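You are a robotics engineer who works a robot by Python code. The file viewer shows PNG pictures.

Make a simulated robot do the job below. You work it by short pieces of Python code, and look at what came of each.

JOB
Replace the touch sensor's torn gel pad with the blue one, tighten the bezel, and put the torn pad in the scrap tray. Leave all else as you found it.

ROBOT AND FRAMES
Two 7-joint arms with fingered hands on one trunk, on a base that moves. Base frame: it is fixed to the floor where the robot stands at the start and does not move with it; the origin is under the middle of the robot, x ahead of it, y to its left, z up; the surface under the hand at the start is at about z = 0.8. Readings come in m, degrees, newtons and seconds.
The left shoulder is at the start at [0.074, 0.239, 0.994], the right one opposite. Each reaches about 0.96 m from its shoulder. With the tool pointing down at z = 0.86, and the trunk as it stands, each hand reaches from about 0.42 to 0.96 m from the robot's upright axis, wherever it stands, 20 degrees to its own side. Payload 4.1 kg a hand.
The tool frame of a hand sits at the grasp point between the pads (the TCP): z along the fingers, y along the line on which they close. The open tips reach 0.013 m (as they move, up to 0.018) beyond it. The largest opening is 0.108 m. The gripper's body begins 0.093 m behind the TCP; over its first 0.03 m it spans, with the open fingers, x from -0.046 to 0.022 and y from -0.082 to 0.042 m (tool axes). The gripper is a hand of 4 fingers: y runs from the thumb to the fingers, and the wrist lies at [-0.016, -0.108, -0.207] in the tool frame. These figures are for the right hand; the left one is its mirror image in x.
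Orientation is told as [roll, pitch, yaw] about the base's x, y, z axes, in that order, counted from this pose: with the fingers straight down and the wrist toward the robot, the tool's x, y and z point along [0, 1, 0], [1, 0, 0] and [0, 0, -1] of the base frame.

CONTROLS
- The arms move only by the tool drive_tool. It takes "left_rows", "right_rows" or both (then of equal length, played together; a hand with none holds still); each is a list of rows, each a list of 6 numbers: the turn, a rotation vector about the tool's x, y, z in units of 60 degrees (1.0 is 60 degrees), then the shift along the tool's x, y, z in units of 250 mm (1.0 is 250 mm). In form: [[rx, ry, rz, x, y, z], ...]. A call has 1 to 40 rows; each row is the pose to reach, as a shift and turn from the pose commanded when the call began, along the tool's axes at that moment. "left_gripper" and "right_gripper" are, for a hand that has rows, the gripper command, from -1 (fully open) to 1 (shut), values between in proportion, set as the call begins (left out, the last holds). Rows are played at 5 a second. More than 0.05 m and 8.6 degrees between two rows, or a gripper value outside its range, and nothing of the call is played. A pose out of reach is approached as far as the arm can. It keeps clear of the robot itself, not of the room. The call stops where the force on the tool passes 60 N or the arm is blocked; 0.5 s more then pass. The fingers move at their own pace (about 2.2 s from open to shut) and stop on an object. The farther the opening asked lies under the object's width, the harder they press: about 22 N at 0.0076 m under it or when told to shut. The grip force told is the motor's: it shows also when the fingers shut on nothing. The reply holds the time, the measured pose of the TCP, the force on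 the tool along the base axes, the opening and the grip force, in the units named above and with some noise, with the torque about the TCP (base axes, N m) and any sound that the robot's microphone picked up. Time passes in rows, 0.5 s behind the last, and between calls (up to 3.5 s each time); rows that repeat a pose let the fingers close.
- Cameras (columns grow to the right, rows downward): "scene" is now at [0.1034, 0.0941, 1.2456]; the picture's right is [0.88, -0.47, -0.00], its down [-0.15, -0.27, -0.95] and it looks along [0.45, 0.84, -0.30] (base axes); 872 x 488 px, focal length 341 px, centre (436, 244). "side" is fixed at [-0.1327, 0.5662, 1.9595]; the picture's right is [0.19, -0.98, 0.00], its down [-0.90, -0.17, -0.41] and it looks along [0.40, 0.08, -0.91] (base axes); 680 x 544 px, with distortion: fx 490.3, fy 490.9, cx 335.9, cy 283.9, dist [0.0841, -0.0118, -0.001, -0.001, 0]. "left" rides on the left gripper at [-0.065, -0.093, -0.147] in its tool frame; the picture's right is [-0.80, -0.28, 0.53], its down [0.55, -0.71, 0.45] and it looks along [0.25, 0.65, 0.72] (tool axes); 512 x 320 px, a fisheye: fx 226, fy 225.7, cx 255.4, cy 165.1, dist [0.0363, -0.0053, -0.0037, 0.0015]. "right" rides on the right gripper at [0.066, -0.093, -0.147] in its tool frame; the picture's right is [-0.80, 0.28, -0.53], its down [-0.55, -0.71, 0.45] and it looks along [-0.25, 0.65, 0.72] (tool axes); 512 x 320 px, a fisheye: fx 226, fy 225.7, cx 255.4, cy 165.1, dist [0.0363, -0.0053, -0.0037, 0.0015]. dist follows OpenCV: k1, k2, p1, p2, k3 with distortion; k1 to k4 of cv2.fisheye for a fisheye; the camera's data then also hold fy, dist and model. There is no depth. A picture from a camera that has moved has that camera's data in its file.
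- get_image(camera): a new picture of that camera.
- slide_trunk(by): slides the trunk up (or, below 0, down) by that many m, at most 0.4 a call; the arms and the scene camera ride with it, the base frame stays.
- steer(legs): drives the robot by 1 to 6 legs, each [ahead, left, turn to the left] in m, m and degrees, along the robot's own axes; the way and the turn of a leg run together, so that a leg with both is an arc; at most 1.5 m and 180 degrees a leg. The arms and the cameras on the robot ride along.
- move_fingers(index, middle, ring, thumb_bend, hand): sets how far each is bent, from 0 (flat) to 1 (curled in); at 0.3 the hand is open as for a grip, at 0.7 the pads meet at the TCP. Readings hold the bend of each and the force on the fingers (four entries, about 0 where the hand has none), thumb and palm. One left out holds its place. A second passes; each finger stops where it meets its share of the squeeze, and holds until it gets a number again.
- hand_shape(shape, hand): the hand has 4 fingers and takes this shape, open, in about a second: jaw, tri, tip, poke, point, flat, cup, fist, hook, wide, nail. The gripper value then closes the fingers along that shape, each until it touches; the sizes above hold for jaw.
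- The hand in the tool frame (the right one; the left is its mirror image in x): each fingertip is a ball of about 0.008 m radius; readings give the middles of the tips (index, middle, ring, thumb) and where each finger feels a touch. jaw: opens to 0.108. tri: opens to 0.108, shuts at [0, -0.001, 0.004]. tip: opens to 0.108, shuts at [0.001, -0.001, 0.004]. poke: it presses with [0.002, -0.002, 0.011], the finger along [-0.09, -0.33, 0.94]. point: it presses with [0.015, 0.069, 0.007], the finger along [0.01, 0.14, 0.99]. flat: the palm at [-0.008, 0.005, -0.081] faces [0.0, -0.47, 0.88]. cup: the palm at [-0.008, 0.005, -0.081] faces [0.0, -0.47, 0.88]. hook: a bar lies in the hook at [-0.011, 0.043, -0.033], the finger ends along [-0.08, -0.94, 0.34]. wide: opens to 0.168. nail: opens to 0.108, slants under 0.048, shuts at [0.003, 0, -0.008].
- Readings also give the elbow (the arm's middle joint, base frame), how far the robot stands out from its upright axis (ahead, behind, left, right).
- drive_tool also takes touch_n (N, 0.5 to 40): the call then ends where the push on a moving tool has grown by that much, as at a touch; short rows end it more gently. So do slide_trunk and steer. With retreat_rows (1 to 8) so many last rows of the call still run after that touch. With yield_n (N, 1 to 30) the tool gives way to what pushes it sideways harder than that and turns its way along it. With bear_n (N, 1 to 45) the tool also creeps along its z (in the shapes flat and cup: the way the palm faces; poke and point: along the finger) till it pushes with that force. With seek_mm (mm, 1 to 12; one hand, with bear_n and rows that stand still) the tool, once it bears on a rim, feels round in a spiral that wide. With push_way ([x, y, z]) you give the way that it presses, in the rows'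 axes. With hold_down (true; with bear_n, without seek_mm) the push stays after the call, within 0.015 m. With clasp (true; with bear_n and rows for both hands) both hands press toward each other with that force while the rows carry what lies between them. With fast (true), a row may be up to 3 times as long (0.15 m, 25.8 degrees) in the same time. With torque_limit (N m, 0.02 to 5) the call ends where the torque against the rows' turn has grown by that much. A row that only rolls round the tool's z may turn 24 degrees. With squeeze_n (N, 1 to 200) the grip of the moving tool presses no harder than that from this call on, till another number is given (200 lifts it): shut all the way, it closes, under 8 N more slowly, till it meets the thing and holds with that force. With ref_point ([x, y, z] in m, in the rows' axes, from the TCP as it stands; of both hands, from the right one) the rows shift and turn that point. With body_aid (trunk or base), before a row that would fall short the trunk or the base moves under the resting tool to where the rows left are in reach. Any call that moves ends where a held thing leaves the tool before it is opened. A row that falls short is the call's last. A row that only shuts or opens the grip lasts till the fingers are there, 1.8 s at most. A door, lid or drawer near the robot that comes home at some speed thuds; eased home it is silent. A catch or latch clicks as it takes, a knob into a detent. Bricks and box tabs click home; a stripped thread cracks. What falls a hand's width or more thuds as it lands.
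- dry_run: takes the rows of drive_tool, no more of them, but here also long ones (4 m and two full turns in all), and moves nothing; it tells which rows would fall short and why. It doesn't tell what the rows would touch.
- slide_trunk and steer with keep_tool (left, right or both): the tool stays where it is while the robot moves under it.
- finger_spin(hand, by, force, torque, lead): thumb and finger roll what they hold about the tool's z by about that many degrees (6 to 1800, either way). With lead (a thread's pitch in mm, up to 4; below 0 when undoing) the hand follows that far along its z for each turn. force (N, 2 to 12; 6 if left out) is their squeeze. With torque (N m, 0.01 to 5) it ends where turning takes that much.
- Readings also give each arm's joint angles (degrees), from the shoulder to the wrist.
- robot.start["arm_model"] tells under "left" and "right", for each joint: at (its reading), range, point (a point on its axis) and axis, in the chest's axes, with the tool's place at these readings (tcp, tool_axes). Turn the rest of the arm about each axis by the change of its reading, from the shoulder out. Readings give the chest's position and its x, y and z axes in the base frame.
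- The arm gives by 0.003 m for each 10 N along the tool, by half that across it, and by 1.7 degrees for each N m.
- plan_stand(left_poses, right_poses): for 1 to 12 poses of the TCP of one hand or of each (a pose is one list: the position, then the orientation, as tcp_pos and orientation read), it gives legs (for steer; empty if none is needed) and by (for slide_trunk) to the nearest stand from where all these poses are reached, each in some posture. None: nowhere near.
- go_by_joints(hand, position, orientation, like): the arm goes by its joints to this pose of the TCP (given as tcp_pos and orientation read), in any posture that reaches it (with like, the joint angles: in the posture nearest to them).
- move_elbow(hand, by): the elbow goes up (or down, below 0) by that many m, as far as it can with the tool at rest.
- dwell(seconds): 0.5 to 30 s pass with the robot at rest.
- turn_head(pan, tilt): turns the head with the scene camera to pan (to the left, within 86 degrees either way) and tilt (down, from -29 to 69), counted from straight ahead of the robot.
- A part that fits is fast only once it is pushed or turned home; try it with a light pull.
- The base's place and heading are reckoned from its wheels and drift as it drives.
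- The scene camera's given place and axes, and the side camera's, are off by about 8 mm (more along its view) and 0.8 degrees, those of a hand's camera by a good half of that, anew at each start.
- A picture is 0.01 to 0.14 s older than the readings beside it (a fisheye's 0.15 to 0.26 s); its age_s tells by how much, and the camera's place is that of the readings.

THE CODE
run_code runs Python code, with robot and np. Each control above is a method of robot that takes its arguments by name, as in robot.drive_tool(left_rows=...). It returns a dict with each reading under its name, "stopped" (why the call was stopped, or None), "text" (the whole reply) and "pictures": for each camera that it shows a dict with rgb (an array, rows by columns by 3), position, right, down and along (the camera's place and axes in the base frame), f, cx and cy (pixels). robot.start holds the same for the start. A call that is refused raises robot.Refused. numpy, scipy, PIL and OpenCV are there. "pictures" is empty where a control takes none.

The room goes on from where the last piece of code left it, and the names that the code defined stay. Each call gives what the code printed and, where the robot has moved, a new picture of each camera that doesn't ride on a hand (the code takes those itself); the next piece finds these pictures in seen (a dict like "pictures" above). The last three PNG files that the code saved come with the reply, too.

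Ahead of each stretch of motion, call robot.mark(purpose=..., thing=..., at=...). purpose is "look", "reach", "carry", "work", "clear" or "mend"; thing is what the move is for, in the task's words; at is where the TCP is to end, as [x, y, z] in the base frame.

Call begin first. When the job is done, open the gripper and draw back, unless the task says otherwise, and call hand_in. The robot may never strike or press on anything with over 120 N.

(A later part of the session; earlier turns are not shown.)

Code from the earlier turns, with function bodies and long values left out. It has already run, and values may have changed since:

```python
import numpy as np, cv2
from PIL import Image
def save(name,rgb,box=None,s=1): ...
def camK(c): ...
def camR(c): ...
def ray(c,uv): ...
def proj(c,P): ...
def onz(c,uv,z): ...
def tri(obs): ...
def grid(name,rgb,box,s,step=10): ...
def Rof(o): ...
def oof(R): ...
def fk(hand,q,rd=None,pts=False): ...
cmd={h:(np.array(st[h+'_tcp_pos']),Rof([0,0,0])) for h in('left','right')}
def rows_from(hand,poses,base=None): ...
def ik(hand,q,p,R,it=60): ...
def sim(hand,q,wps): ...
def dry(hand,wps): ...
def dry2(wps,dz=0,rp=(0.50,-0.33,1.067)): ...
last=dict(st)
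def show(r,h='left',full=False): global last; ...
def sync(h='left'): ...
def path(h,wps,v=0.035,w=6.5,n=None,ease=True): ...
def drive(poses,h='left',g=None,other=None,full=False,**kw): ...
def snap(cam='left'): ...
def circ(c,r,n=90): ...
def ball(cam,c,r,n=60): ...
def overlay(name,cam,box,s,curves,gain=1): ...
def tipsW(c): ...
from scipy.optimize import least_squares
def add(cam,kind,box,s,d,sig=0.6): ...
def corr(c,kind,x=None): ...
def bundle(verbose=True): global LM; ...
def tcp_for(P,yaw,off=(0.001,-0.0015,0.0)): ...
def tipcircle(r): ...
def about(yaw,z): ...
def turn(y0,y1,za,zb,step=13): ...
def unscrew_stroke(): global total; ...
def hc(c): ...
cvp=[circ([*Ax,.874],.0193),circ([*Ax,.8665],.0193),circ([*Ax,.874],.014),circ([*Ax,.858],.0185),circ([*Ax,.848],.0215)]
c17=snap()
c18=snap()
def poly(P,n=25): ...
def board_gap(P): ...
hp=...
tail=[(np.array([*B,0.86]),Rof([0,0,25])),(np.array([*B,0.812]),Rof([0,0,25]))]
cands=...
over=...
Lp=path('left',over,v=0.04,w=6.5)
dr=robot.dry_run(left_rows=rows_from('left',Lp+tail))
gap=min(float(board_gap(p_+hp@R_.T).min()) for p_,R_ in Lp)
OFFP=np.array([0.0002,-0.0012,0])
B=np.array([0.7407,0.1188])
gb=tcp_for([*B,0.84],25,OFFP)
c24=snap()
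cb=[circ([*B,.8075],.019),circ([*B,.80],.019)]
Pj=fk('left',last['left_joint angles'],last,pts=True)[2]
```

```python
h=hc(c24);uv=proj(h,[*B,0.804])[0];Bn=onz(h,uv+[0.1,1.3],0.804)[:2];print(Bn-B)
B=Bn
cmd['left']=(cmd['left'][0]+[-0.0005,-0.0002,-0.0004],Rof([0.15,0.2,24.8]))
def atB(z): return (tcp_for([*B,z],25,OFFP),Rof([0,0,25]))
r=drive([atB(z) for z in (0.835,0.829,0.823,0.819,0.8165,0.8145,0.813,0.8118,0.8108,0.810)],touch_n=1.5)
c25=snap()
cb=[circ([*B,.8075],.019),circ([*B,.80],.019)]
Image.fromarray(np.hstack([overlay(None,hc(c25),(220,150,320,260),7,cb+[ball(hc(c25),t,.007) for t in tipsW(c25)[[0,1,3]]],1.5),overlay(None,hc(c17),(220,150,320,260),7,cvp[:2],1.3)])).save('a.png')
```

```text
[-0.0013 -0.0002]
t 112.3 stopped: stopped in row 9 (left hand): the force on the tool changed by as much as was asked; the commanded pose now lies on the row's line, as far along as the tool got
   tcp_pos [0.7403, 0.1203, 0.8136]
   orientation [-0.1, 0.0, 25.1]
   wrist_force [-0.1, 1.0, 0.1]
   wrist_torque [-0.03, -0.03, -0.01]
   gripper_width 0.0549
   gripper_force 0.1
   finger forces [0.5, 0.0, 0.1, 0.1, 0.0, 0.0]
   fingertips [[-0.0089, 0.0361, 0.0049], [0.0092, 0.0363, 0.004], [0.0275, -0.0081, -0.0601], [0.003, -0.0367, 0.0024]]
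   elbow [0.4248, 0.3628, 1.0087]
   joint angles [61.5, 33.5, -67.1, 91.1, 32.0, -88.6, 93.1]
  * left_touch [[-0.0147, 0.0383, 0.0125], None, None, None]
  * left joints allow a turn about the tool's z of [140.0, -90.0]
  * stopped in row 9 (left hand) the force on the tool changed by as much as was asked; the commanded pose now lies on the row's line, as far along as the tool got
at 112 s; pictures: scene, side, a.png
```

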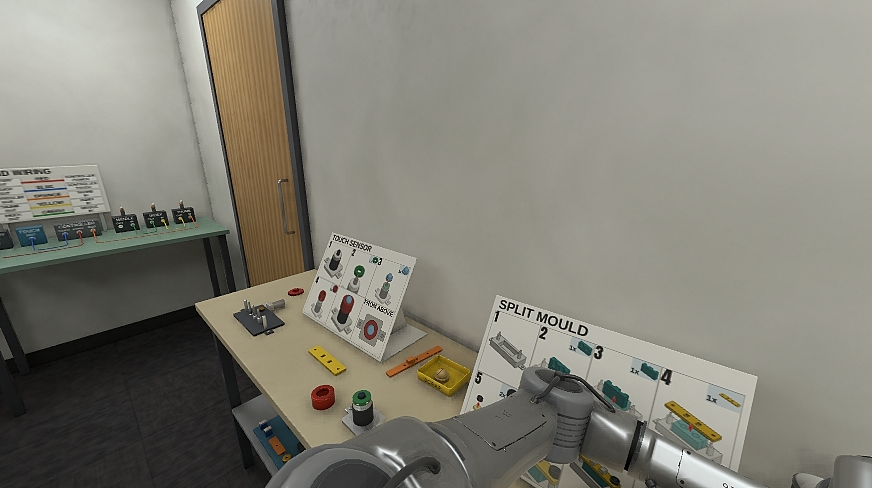

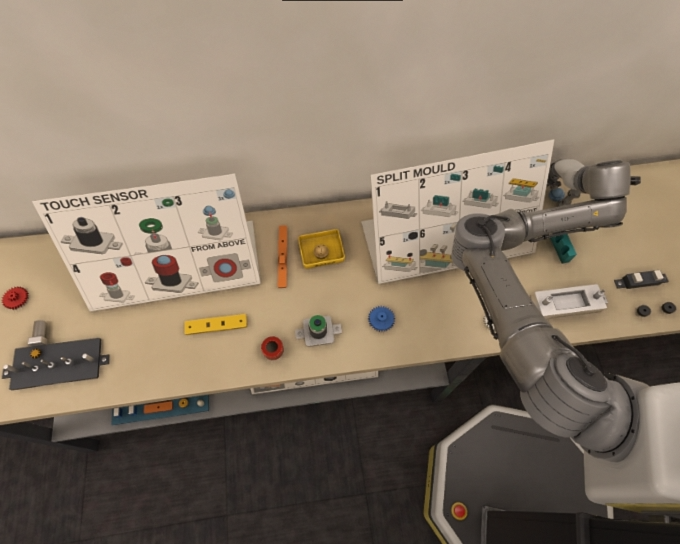

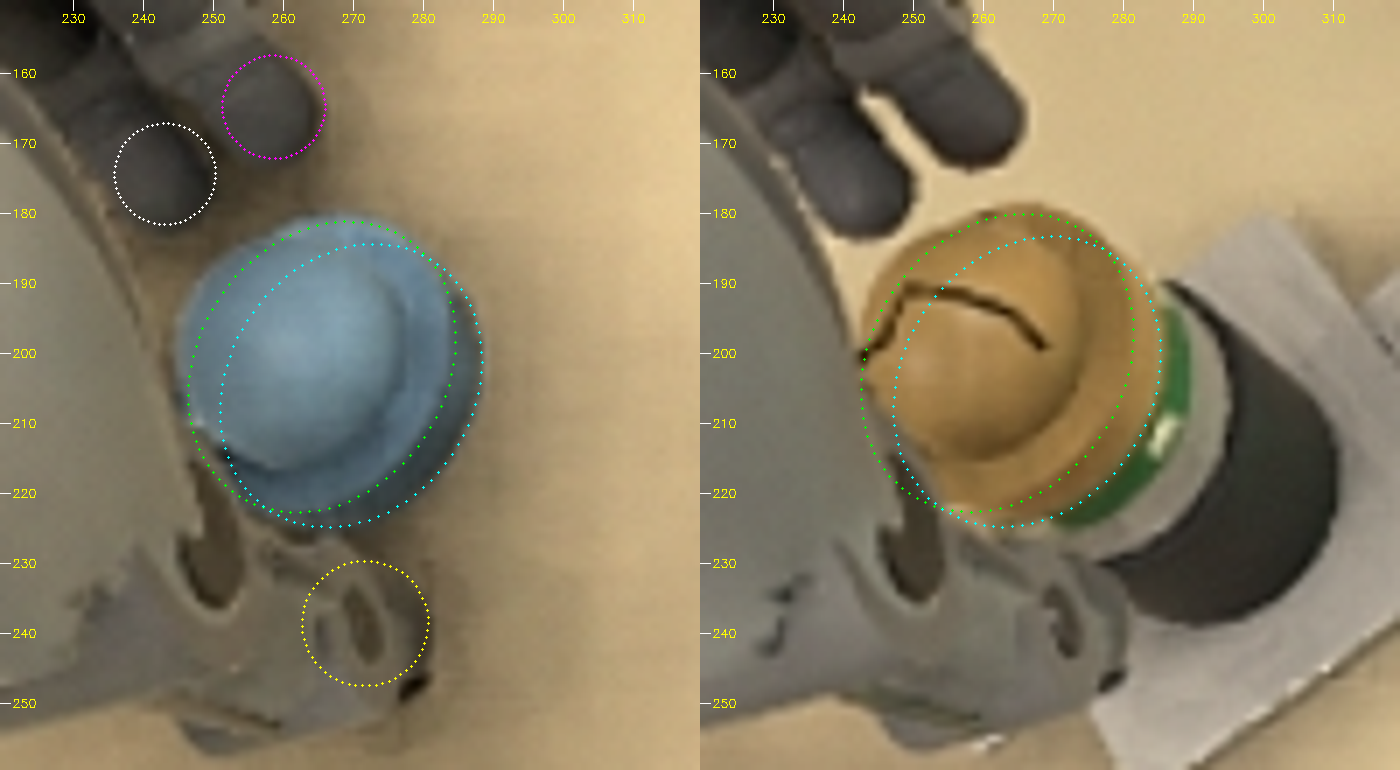

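```python
cmd['left']=(cmd['left'][0],Rof([0,0,25]))
pB=cmd['left'][0]+[0,-0.0003,-0.0005]
r=drive([(pB,Rof([0,0,25]))]*5,g=1,squeeze_n=10)
print(tipcircle(r))
c26=snap()
Image.fromarray(np.hstack([overlay(None,hc(c26),(220,150,320,260),7,cb,1.5),overlay(None,hc(c18),(220,150,320,260),7,cvp[:2],1.3)])).save('a.png')
```

```text
t 114.6 stopped: None
   tcp_pos [0.7396, 0.1189, 0.8126]
   orientation [-0.1, 0.1, 25.1]
   wrist_force [-0.2, -0.4, 2.1]
   wrist_torque [0.01, 0.0, 0.02]
   gripper_width 0.0337
   gripper_force 9.8
   finger forces [5.5, 3.6, 0.0, 0.0, 8.9, 0.0]
   fingertips [[-0.0091, 0.0236, 0.0045], [0.0099, 0.0223, 0.0044], [0.0272, -0.0063, -0.0695], [0.002, -0.0237, 0.0028]]
   elbow [0.4238, 0.3607, 1.0087]
   joint angles [61.5, 33.4, -67.1, 90.9, 32.0, -88.6, 93.1]
  * left_mean force [-0.11, -0.04, 1.38]
  * left_touch [[-0.0088, 0.019, 0.004], [0.0074, 0.0182, 0.0043], None, [0.0003, -0.0191, 0.0037]]
  * right_mean force [0.09, 0.26, 0.04]
  * left joints allow a turn about the tool's z of [140.0, -90.0]
((array([-0.0011,  0.0005]), np.float64(0.024418822453911058)), (array([0.7405, 0.1181]), np.float64(0.02441758601356715)))
at 115 s; pictures: scene, side, a.png
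```

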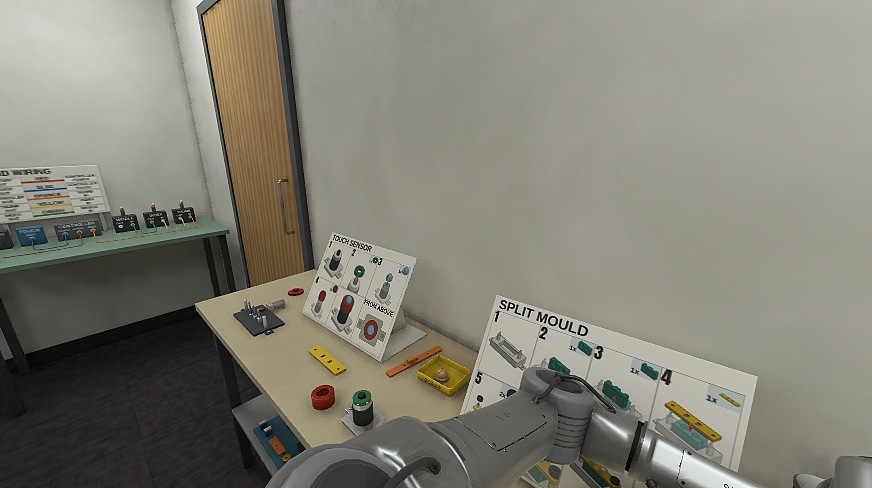

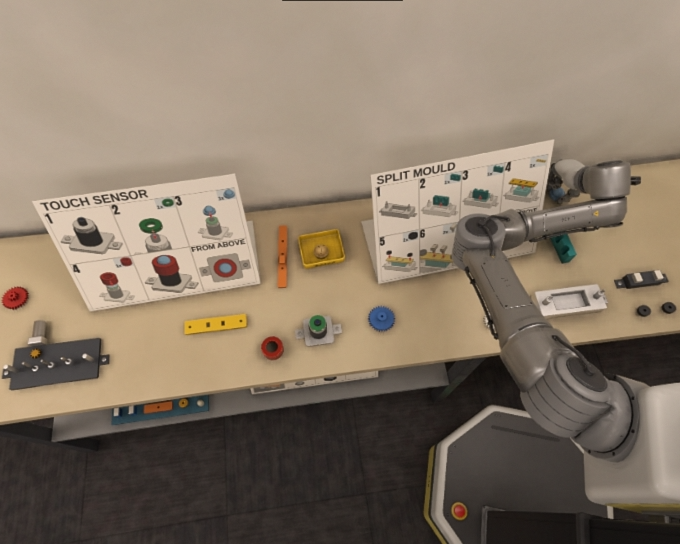

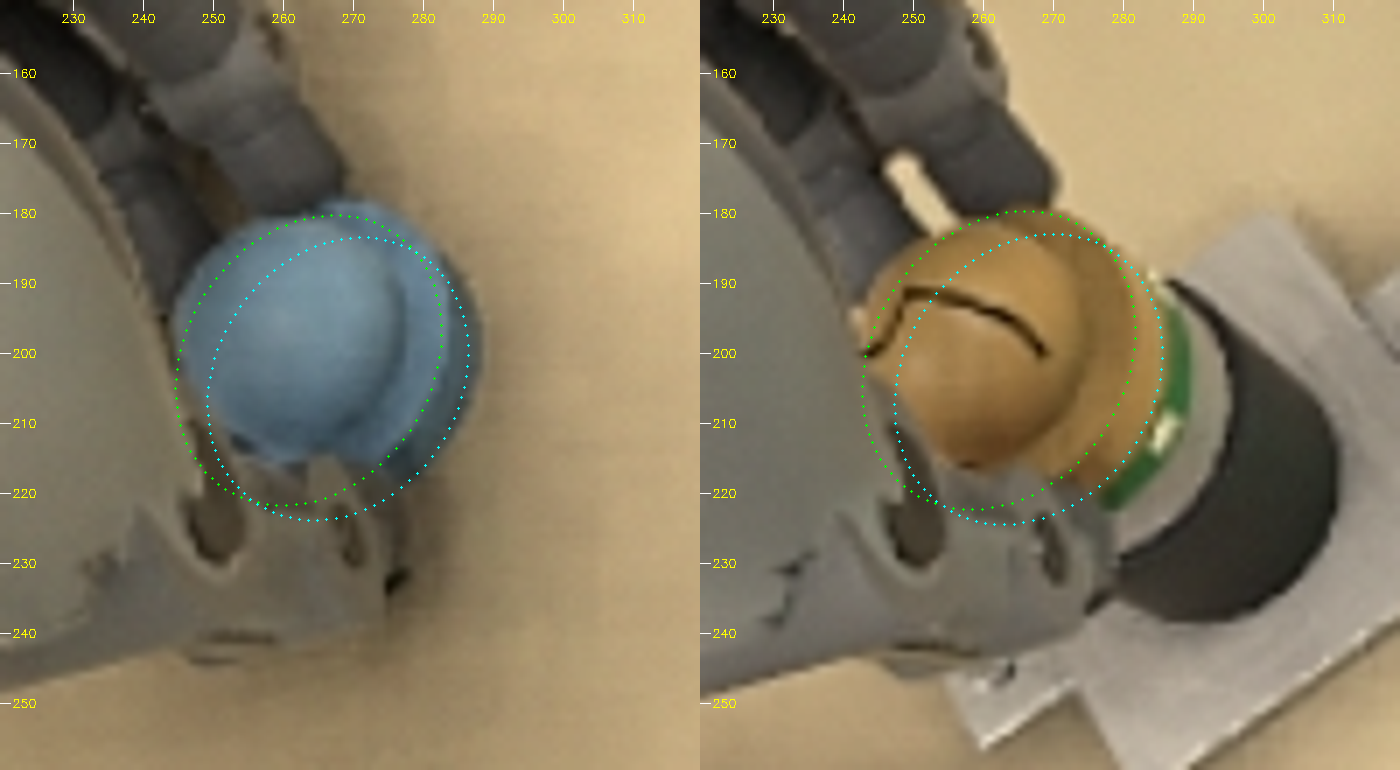

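```python
robot.mark(purpose='carry',thing='blue gel pad',at=[0.235,0.683,0.879])
r=drive([(pB+[0,0,d],Rof([0,0,25])) for d in (0.002,0.006,0.013,0.022,0.034,0.046,0.055)])
c27=snap()
Image.fromarray(np.hstack([overlay(None,hc(c26),(220,150,320,260),7,[],1.5),overlay(None,hc(c27),(220,150,320,260),7,[],1.5)])).save('a.png')
back=[([0.732,0.11,0.96],22),([0.70,0.105,1.08],3),([0.615,0.27,1.125],-30),([0.50,0.48,1.125],-35),([0.34,0.635,1.07],-15),([0.255,0.677,0.98],5),([0.235,0.683,0.915],10)]
Lp=path('left',back,v=0.036,w=6)
dr=robot.dry_run(left_rows=rows_from('left',Lp+[about(10,0.878)]));gap=min(float(board_gap(p_+hp@R_.T).min()) for p_,R_ in Lp)
print(len(Lp),dr['text'].split('\n')[0],gap)
```

```text
t 117.3 stopped: None
   tcp_pos [0.7412, 0.1212, 0.8663]
   orientation [-0.1, 0.1, 25.1]
   wrist_force [-0.1, -0.5, 0.0]
   wrist_torque [-0.01, 0.0, 0.02]
   gripper_width 0.0278
   gripper_force 10.4
   finger forces [4.8, 3.2, 0.0, 0.1, 9.3, 0.1]
   fingertips [[-0.0095, 0.0224, 0.0038], [0.0098, 0.0193, 0.0035], [0.0277, -0.0041, -0.0707], [0.0017, -0.0215, 0.0038]]
   elbow [0.4313, 0.3683, 1.0313]
   joint angles [64.4, 35.0, -63.5, 94.3, 35.4, -93.6, 91.2]
  * left_touch [[-0.0086, 0.0172, 0.0055], [0.0074, 0.0156, 0.0058], None, [0.0003, -0.0172, 0.0041]]
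  * left joints allow a turn about the tool's z of [150.0, -90.0]
34 every row is in reach 0.05611656327488739
at 117 s; pictures: scene, side, a.png
```

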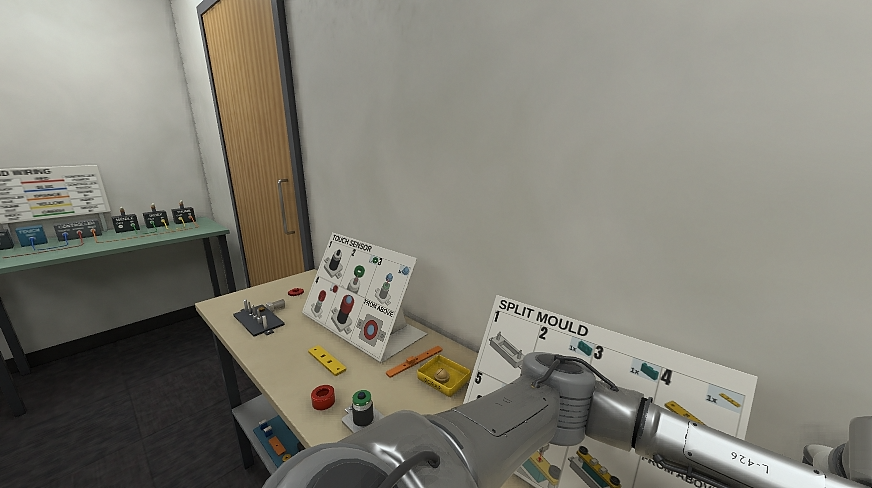

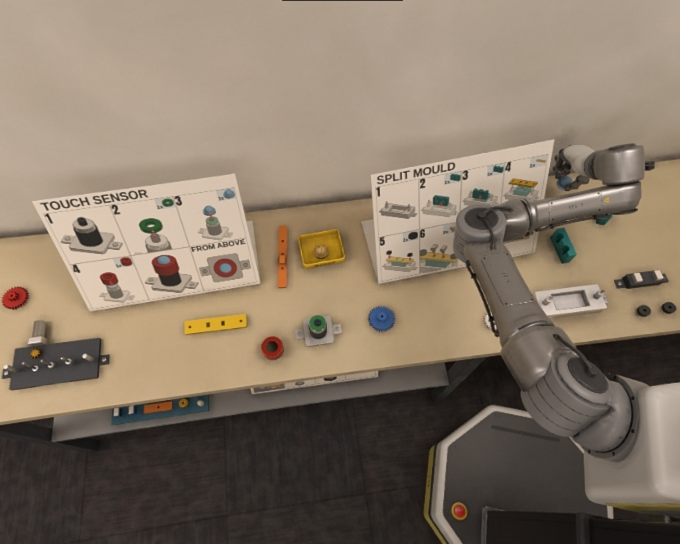

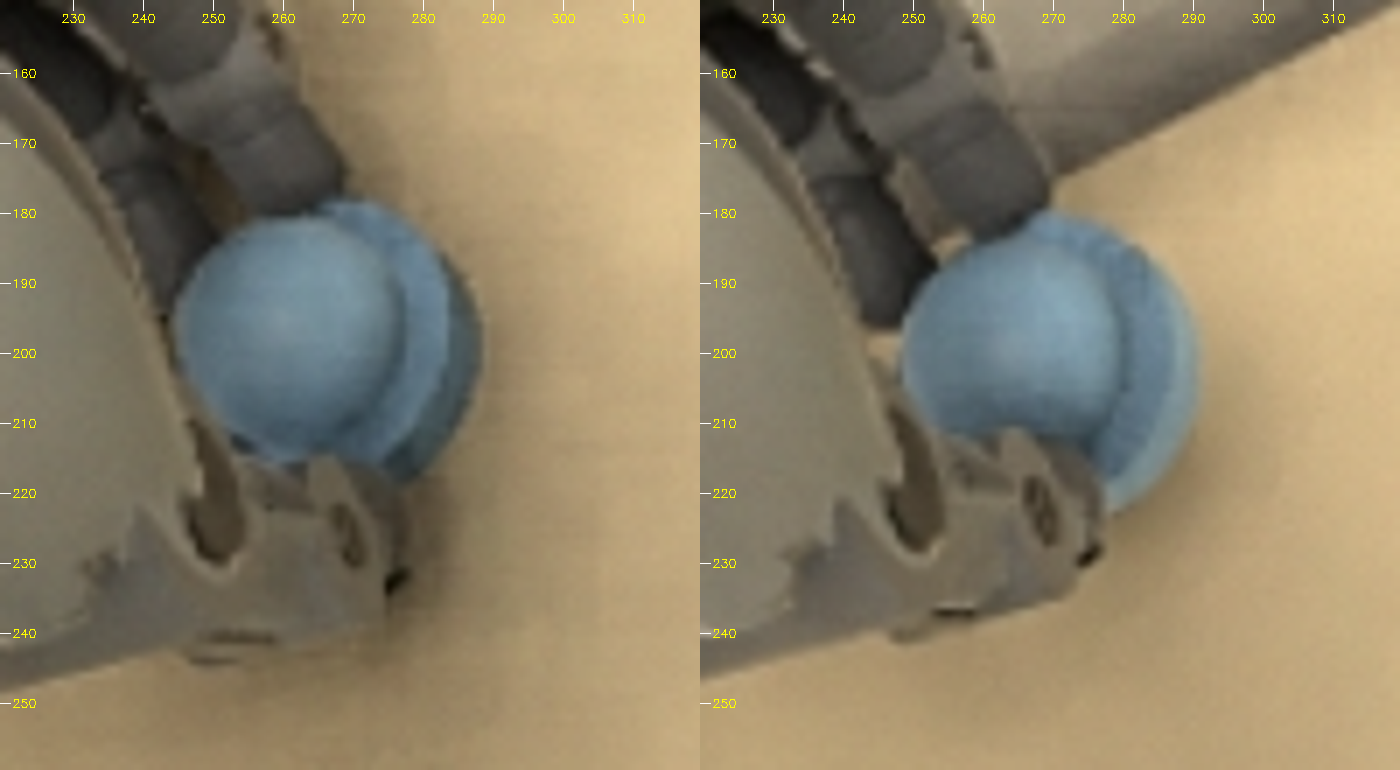

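```python
robot.mark(purpose='mend',thing='blue gel pad',at=[pB[0],pB[1],0.818])
r=drive([(np.array([pB[0],pB[1],z]),Rof([0,0,25])) for z in (0.858,0.844,0.832,0.824,0.820,0.8185)])
c28=snap()
Image.fromarray(np.hstack([overlay(None,hc(c27),(220,150,320,260),7,[],1.5),overlay(None,hc(c28),(220,150,320,260),7,cb,1.5)])).save('a.png')
```

```text
t 119.0 stopped: None
   tcp_pos [0.7417, 0.1211, 0.8219]
   orientation [-0.4, -0.1, 25.1]
   wrist_force [-0.7, 1.4, 7.6]
   wrist_torque [0.0, 0.02, -0.02]
   gripper_width 0.023
   gripper_force 6.2
   finger forces [3.7, 0.0, 0.0, 0.1, 5.3, 0.0]
   fingertips [[-0.0092, 0.0201, 0.0038], [0.0096, 0.0138, 0.0034], [0.0273, -0.0061, -0.0682], [-0.0008, -0.0168, 0.0019]]
   elbow [0.4242, 0.362, 1.0134]
   joint angles [61.4, 33.6, -66.2, 91.2, 31.9, -89.1, 92.4]
  * left_touch [[-0.0075, 0.0141, 0.0052], None, None, [-0.0037, -0.0114, 0.0045]]
  * left joints allow a turn about the tool's z of [140.0, -90.0]
at 119 s; pictures: scene, side, a.png
```

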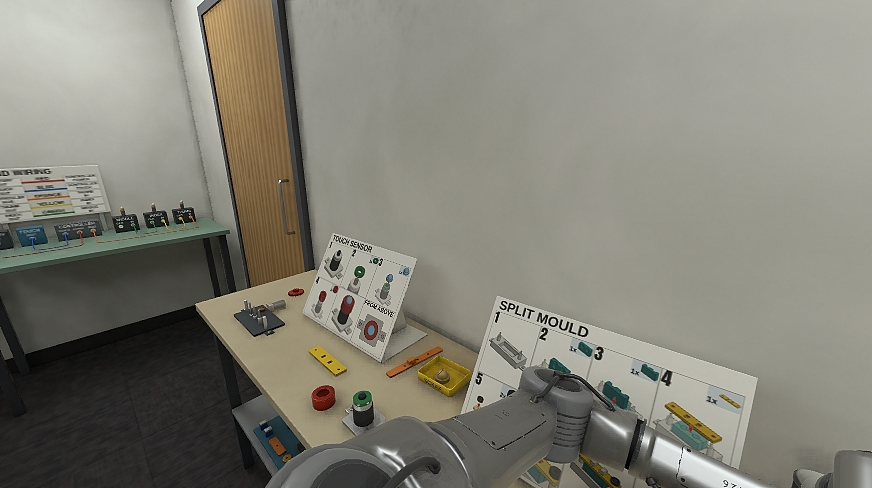

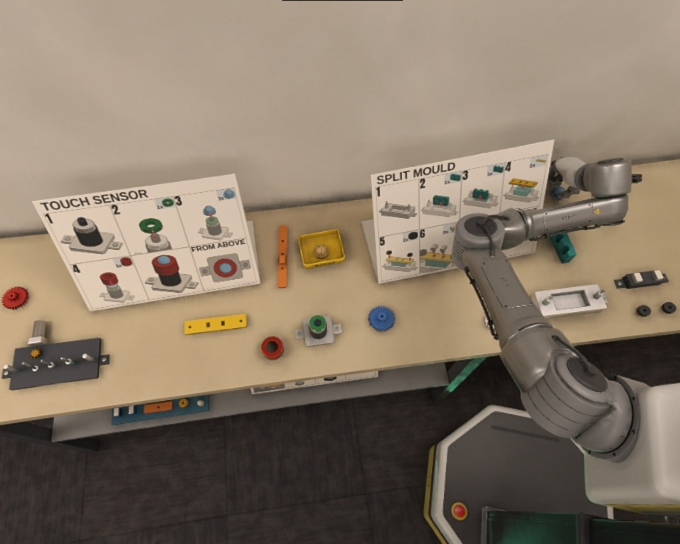

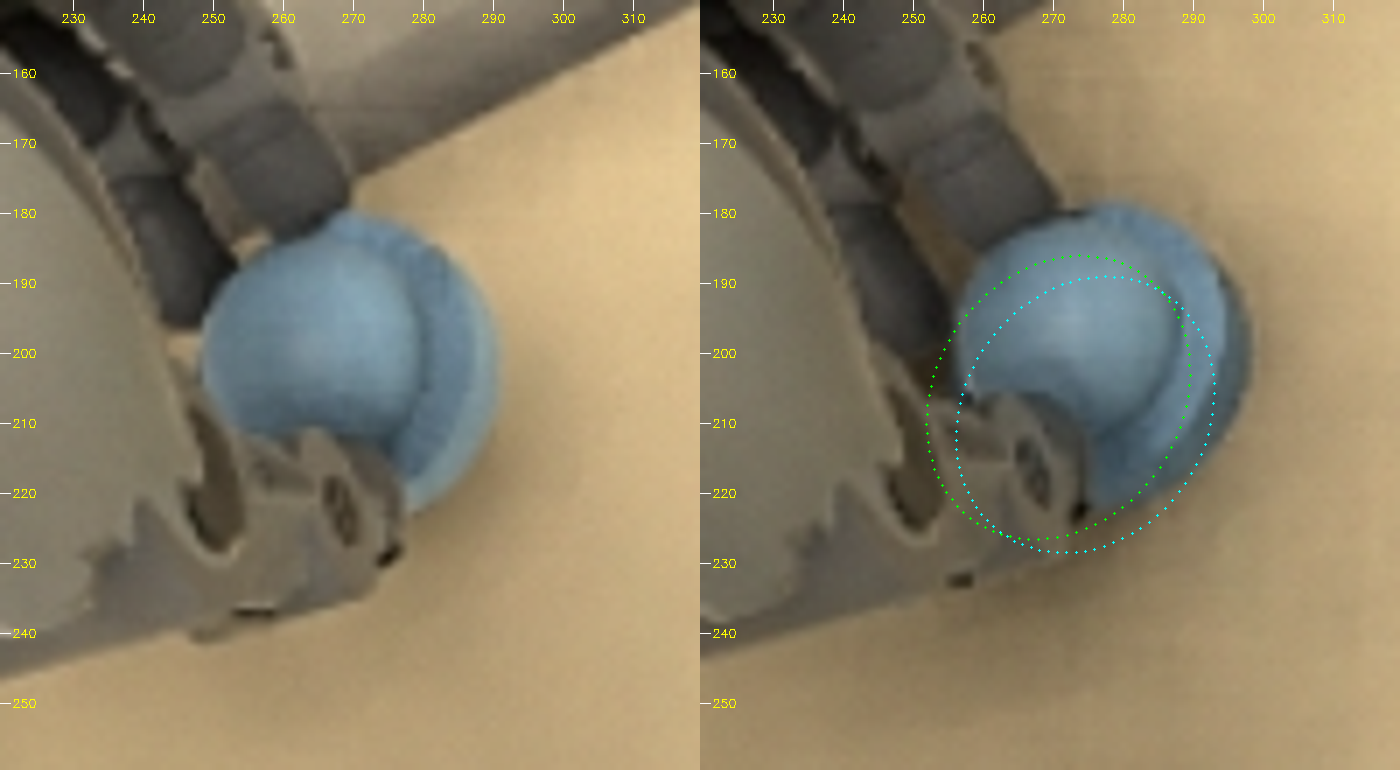

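```python
p=cmd['left'][0].copy()
r=drive([(np.array([p[0],p[1],z]),Rof([0,0,25])) for z in (0.821,0.823,0.828,0.836,0.843,0.846)],g=-0.1)
c29=snap()
r=robot.hand_shape(shape='nail',hand='left');show(r)
c30=snap()
Image.fromarray(np.hstack([overlay(None,hc(c),(210,130,330,290),6,cb+[ball(hc(c),t,.008) for t in tipsW(c)[[0,3]]],1.5) for c in (c29,c30)])).save('a.png')
```

```text
t 120.5 stopped: None
   tcp_pos [0.7394, 0.1224, 0.845]
   orientation [-0.1, 0.2, 25.0]
   wrist_force [0.1, -0.3, -1.0]
   wrist_torque [0.03, -0.02, 0.01]
   gripper_width 0.0578
   gripper_force 0.1
   finger forces [0.1, 0.0, 0.1, 0.0, 0.0, 0.1]
   fingertips [[-0.0093, 0.037, 0.0036], [0.0102, 0.0371, 0.0035], [0.026, -0.007, -0.0601], [0.004, -0.0379, 0.0032]]
   elbow [0.4265, 0.3661, 1.0224]
   joint angles [62.6, 34.4, -64.5, 93.3, 33.5, -91.8, 91.7]
  * left joints allow a turn about the tool's z of [140.0, -90.0]
t 121.4 stopped: None
   tcp_pos [0.7396, 0.1223, 0.8449]
   orientation [-0.1, 0.2, 25.0]
   wrist_force [0.0, -0.6, -0.5]
   wrist_torque [-0.03, 0.01, -0.01]
   gripper_width 0.1038
   gripper_force 0.1
   finger forces [0.0, 0.0, 0.0, 0.0, 0.0, 0.0]
   fingertips [[0.0001, 0.06, 0.0036], [0.0099, -0.0032, -0.0486], [0.026, -0.007, -0.0601], [0.007, -0.0604, 0.0023]]
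   elbow [0.4265, 0.3661, 1.0224]
   joint angles [62.6, 34.4, -64.5, 93.3, 33.5, -91.8, 91.7]
at 121 s; pictures: scene, side, a.png
```

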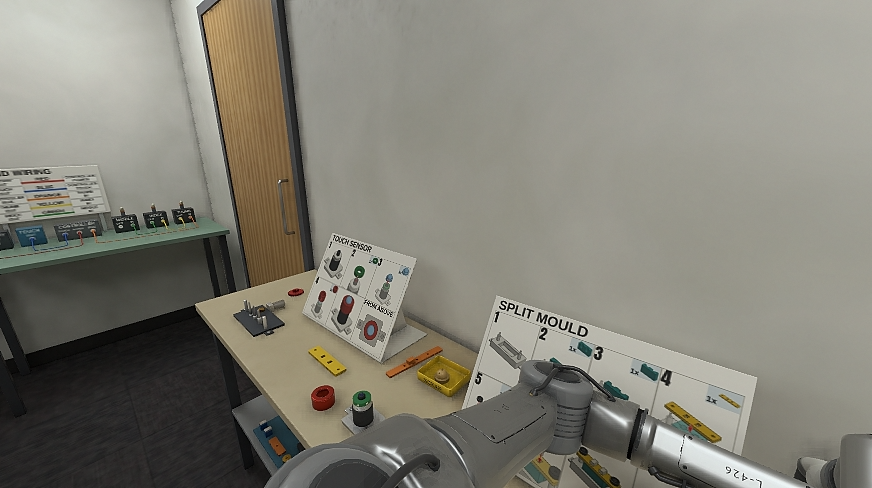

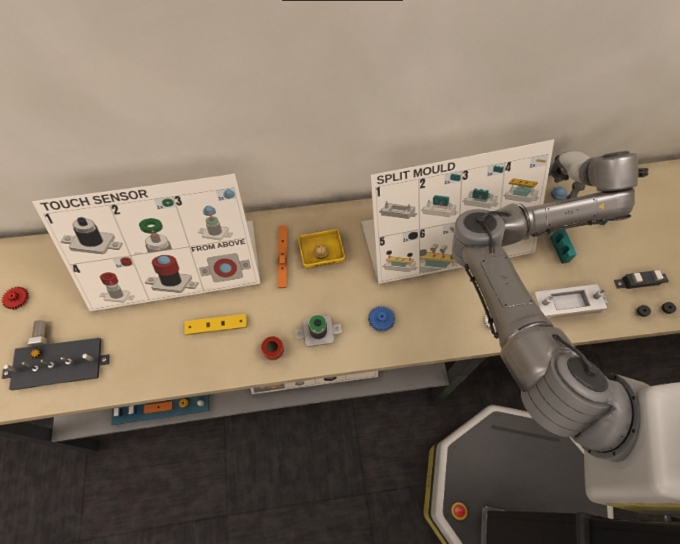

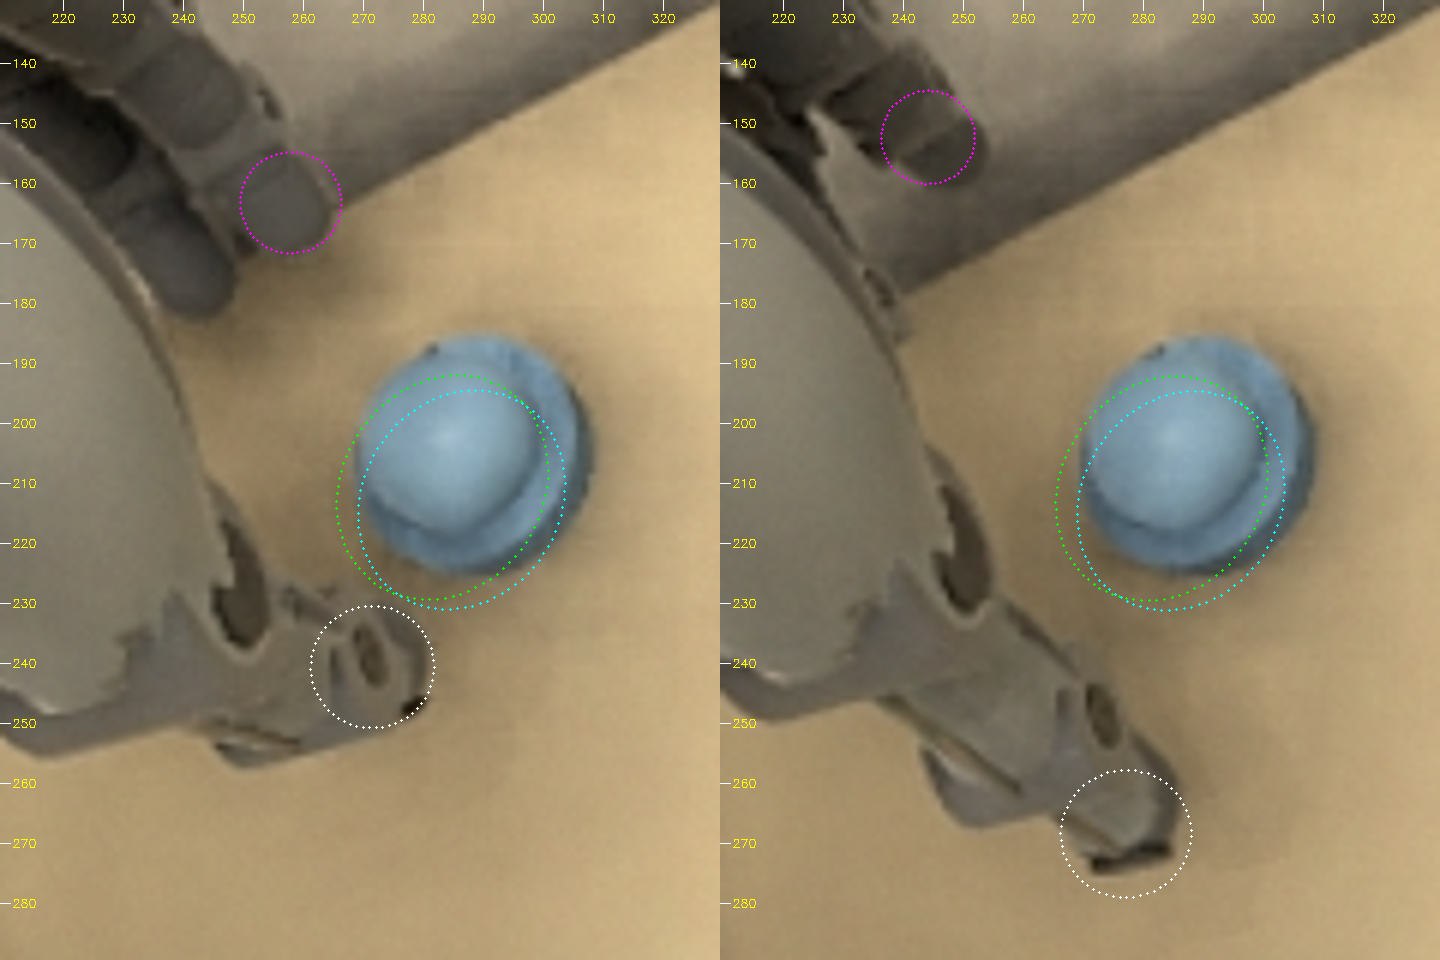

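```python
from scipy.ndimage import map_coordinates
from scipy.spatial import ConvexHull
def edge_pts(img,c0,r0,r1,angs):
    out=[]
    for a in np.radians(angs):
        rr=np.arange(r0,r1,0.1);d=np.array([np.cos(a),np.sin(a)]);P=c0+np.outer(rr,d)
        v=map_coordinates(img,[P[:,1],P[:,0]],order=1);g=-np.convolve(np.gradient(v),np.ones(9)/9,'same');g[:6]=0;g[-6:]=0
        k=g.argmax();lo,hi=max(0,k-25),min(len(rr),k+26);w=np.clip(g[lo:hi]-0.3*g[k],0,None)
        out.append(c0+d*(rr[lo:hi]@w/w.sum()))
    return np.array(out)
def hull_dist(uv,pts):
    H=ConvexHull(uv).equations;return (pts@H[:,:2].T+H[:,2]).max(1)
def blue_edges(c,c0,angs,r0=10,r1=27):
    im=c['rgb'].astype(float);return edge_pts((im[...,2]-im[...,0])/(im.sum(2)+30),np.array(c0,float),r0,r1,angs)
E={'c24':(c24,blue_edges(c24,(279,211),np.r_[-100:95:6,130:180:6])),'c25':(c25,blue_edges(c25,(267,202),np.r_[-100:85:6],14,30)),
   'c29':(c29,blue_edges(c29,(288,205),np.r_[-100:170:6])),'c30':(c30,blue_edges(c30,(288,205),np.r_[-100:170:6]))}
def padsil(cam,xy,z0,r,t): return proj(cam,np.vstack([circ([*xy,z0],r),circ([*xy,z0+t],r)]))
for n,(c,e) in E.items():
    f=least_squares(lambda x:hull_dist(padsil(hc(c),x[:2],0.801,x[2],x[3]),e),[*B,.019,.0075],x_scale=1e-3,loss='soft_l1',f_scale=.3)
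    f2=least_squares(lambda x:hull_dist(padsil(hc(c),x[:2],0.801,.019,.007),e),B,x_scale=1e-3,loss='soft_l1',f_scale=.3)
    print(n,f.x,np.std(f.fun),f2.x,np.std(f2.fun))
B2=f2.x
im=overlay(None,hc(c30),(260,175,320,235),16,[circ([*B2,.801],.019),circ([*B2,.808],.019)],1.5)
for u in E['c30'][1]: cv2.circle(im,tuple(((u-[260,175]+.5)*16).astype(int)),2,(255,0,0),-1)
Image.fromarray(im).save('a.png')
```

```text
c24 [0.7384 0.118  0.0191 0.009 ] 0.46313695385782866 [0.7385 0.1183] 0.5576398624527169
c25 [0.7388 0.1193 0.0196 0.0094] 0.3499132398278159 [0.739  0.1185] 0.6992633508105762
c29 [0.7447 0.1142 0.0193 0.0088] 0.2448429910925807 [0.7445 0.114 ] 0.4768224449220358
c30 [0.7447 0.1132 0.0191 0.0089] 0.2681688356130552 [0.7447 0.1133] 0.3866188677929569
at 121 s; pictures: a.png
```

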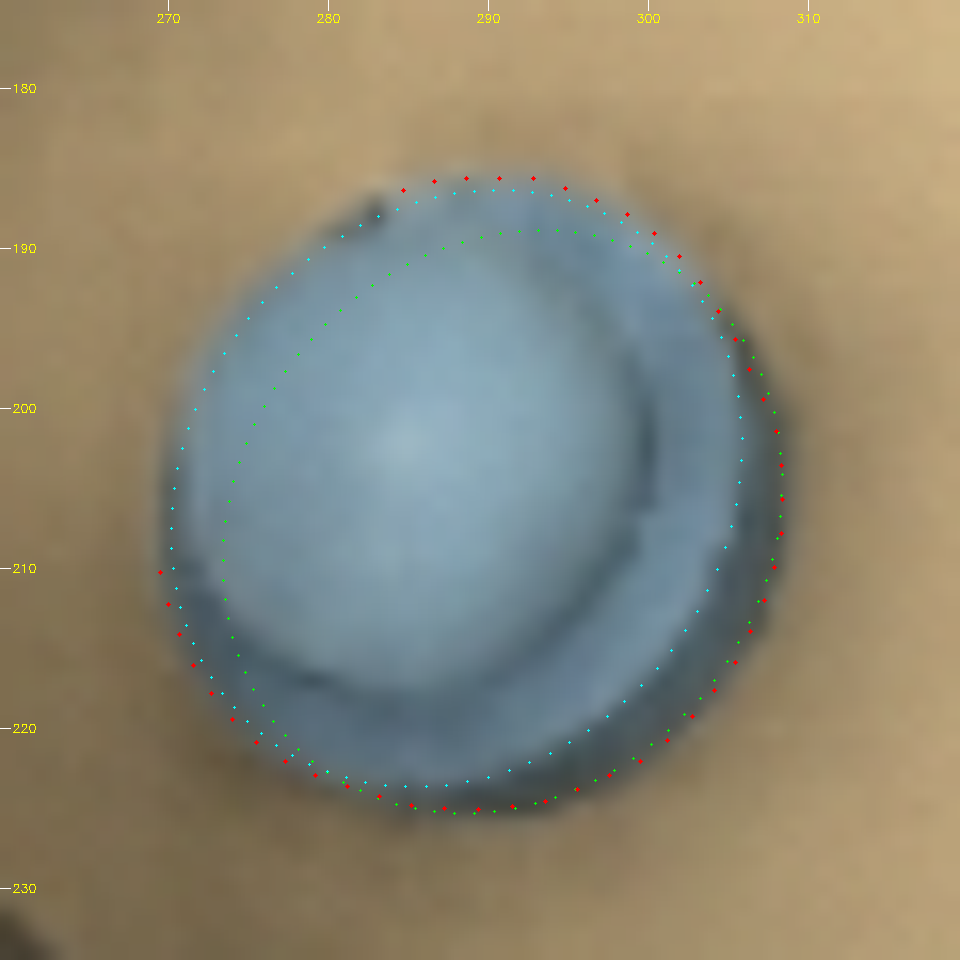

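```python
B=np.array([0.7446,0.1136])
cmd['left']=(np.array([0.7395,0.1222,0.845]),Rof([-0.1,0.15,25]))
OFFN=np.array([0.0,-0.0005,0])
g1=tcp_for([*B,0.826],25,OFFN);p=cmd['left'][0]
r=drive([(p+(g1-p)*np.array([k,k,k*k]),Rof([0,0,25])) for k in (0.1,0.3,0.55,0.75,0.9,1.0)],g=0.11)
c31=snap()
cb=[circ([*B,.809],.019),circ([*B,.801],.019)]
overlay('a.png',hc(c31),(225,145,325,255),10,cb+[ball(hc(c31),t,.008) for t in tipsW(c31)[[0,3]]],1.5)
d31=snap('side');grid('b.png',np.clip(d31['rgb']*1.3,0,255).astype(np.uint8),(530,140,610,220),10)
```

```text
t 123.1 stopped: None
   tcp_pos [0.7475, 0.1134, 0.8275]
   orientation [-0.1, 0.2, 25.0]
   wrist_force [-0.1, 1.1, 0.0]
   wrist_torque [0.01, -0.01, 0.03]
   gripper_width 0.051
   gripper_force 0.2
   finger forces [0.0, 0.1, 0.0, 0.0, 0.0, 0.0]
   fingertips [[0.0003, 0.0304, -0.0071], [0.0099, -0.0039, -0.051], [0.0271, -0.0077, -0.0599], [0.0021, -0.0325, -0.0073]]
   elbow [0.434, 0.3548, 1.0171]
   joint angles [63.0, 32.7, -66.4, 90.1, 33.1, -89.5, 92.3]
  * left joints allow a turn about the tool's z of [140.0, -80.0]
at 123 s; pictures: scene, side, a.png, b.png
```

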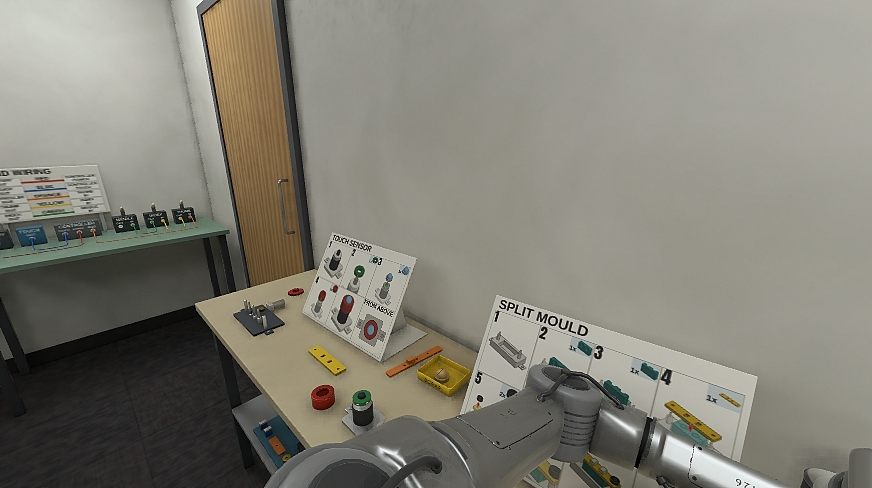

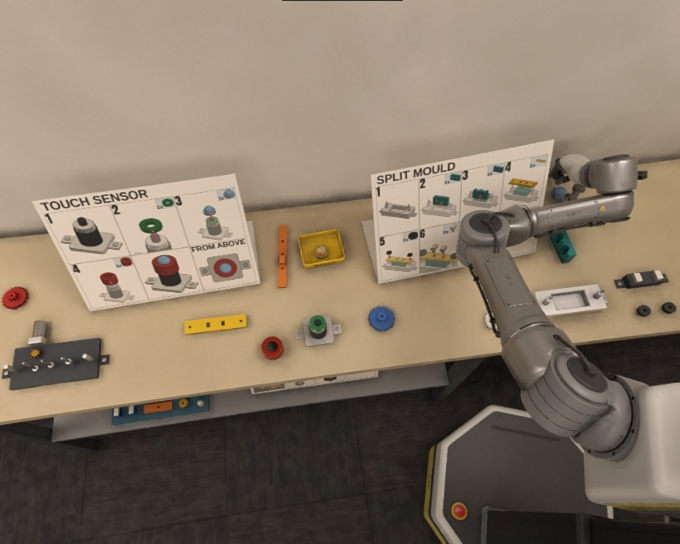

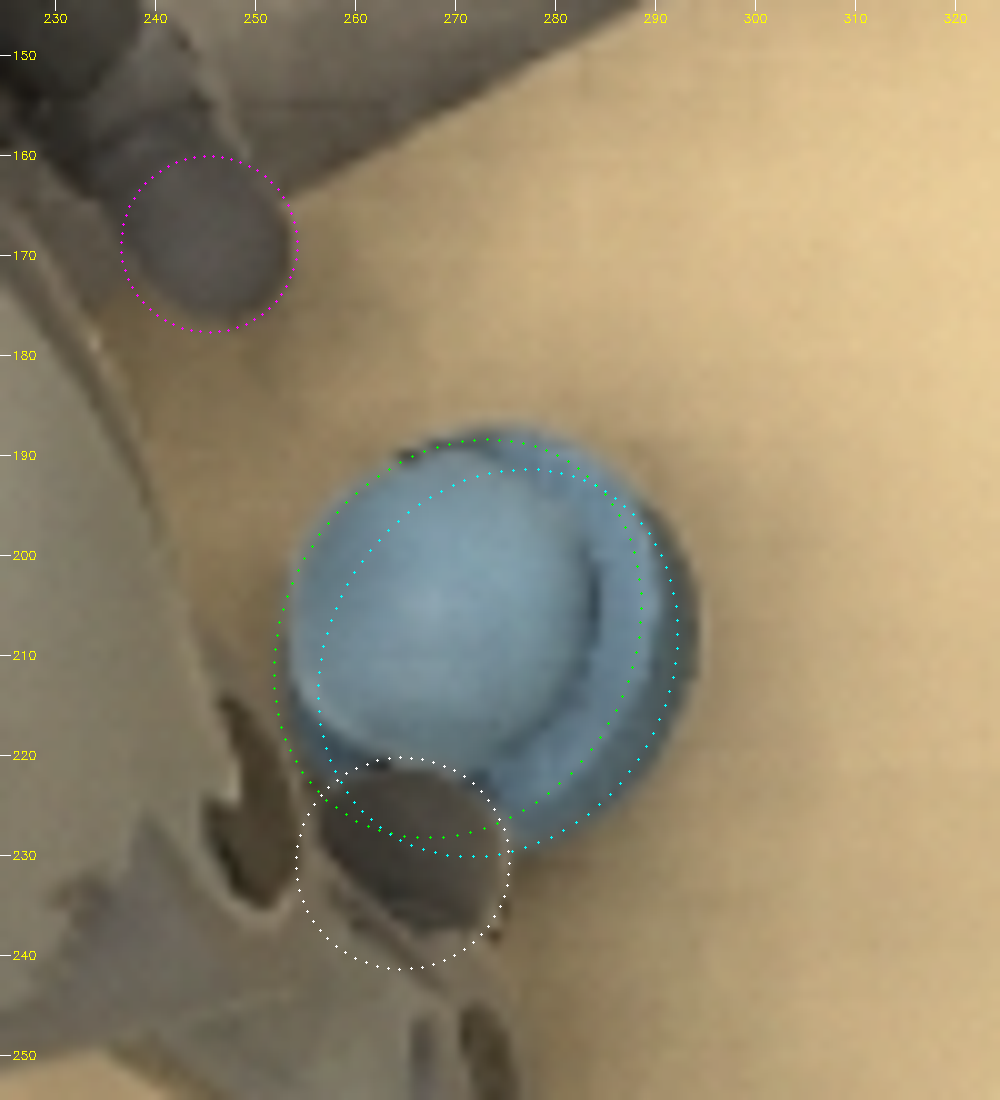

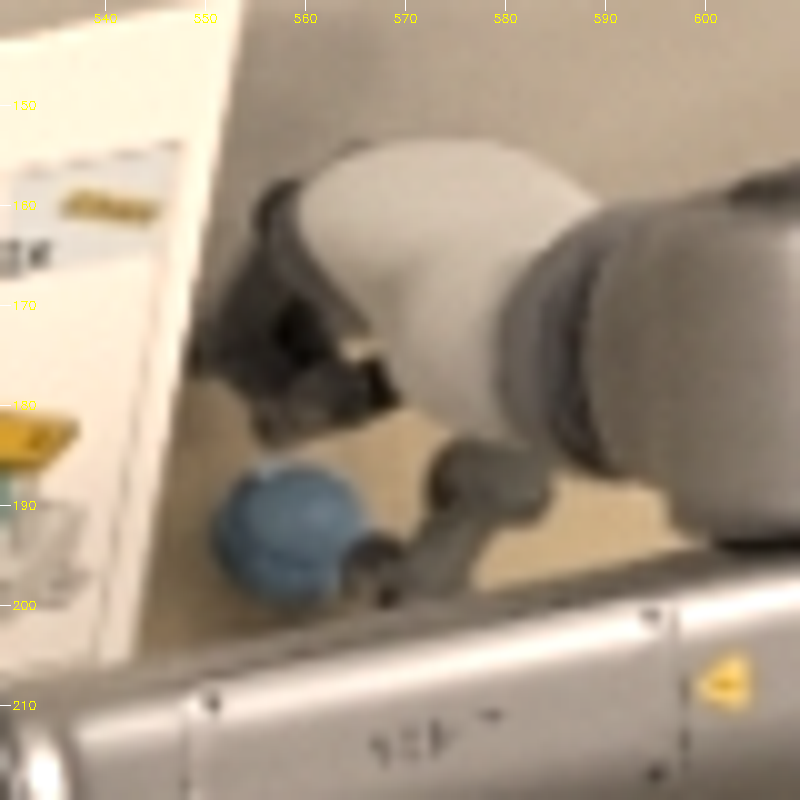

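```python
def fitpad(c,c0,angs,z0=0.801,r0=14,r1=28):
    e=blue_edges(c,c0,angs,r0,r1)
    f=least_squares(lambda x:hull_dist(padsil(hc(c),x,z0,.0192,.0088),e),c['tcp'][:2],x_scale=1e-3,loss='soft_l1',f_scale=.3)
    return f.x,(Rof(c['ori']).T@(np.r_[f.x,z0]-c['tcp'])),np.std(f.fun)
w,t,s_=fitpad(c31,(273,208),np.r_[-100:70:6,150:175:6]);print(w,t,s_)
OFFN=np.array([0.0007,-0.001,0])
dxy=(Rof([0,0,25])@(t-OFFN))[:2];print(dxy)
pN=cmd['left'][0][:2]+dxy
r=drive([(np.array([*pN,z]),Rof([0,0,25])) for z in (0.823,0.818,0.813,0.809,0.806,0.804,0.8025,0.801,0.7995,0.798)],touch_n=2)
c32=snap()
print(fitpad(c32,(262,200),np.r_[-80:45:6]))
overlay('a.png',hc(c32),(215,145,315,255),10,[circ([*w,.809],.019),circ([*w,.801],.019)]+[ball(hc(c32),t,.008) for t in tipsW(c32)[[0,3]]],1.6)
```

```text
[0.7449 0.1123] [ 0.0001 -0.0027  0.0265] 0.3316958643107254
[-0.0013 -0.0013]
t 125.7 stopped: stopped in row 10 (left hand): the force on the tool changed by as much as was asked; the commanded pose now lies on the row's line, as far along as the tool got
   tcp_pos [0.7451, 0.1102, 0.8013]
   orientation [-0.1, 0.2, 25.0]
   wrist_force [0.8, 0.4, 0.0]
   wrist_torque [-0.03, 0.01, 0.01]
   gripper_width 0.0469
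   gripper_force 0.1
   finger forces [0.3, 0.0, 0.0, 0.1, 0.1, 0.0]
   fingertips [[0.0005, 0.0318, -0.0076], [0.0099, -0.0039, -0.051], [0.0276, -0.0069, -0.0601], [0.0014, -0.0322, -0.0087]]
   elbow [0.4252, 0.3486, 1.0037]
   joint angles [61.2, 31.5, -67.4, 88.3, 31.0, -87.6, 92.9]
  * left_touch [[-0.0041, 0.0299, 0.0008], None, None, None]
  * left joints allow a turn about the tool's z of [130.0, -80.0]
  * stopped in row 10 (left hand) the force on the tool changed by as much as was asked; the commanded pose now lies on the row's line, as far along as the tool got
(array([0.7436, 0.1117]), array([ 0.002 , -0.0007,  0.0003]), np.float64(0.314633900554339))
at 126 s; pictures: scene, side, a.png
```

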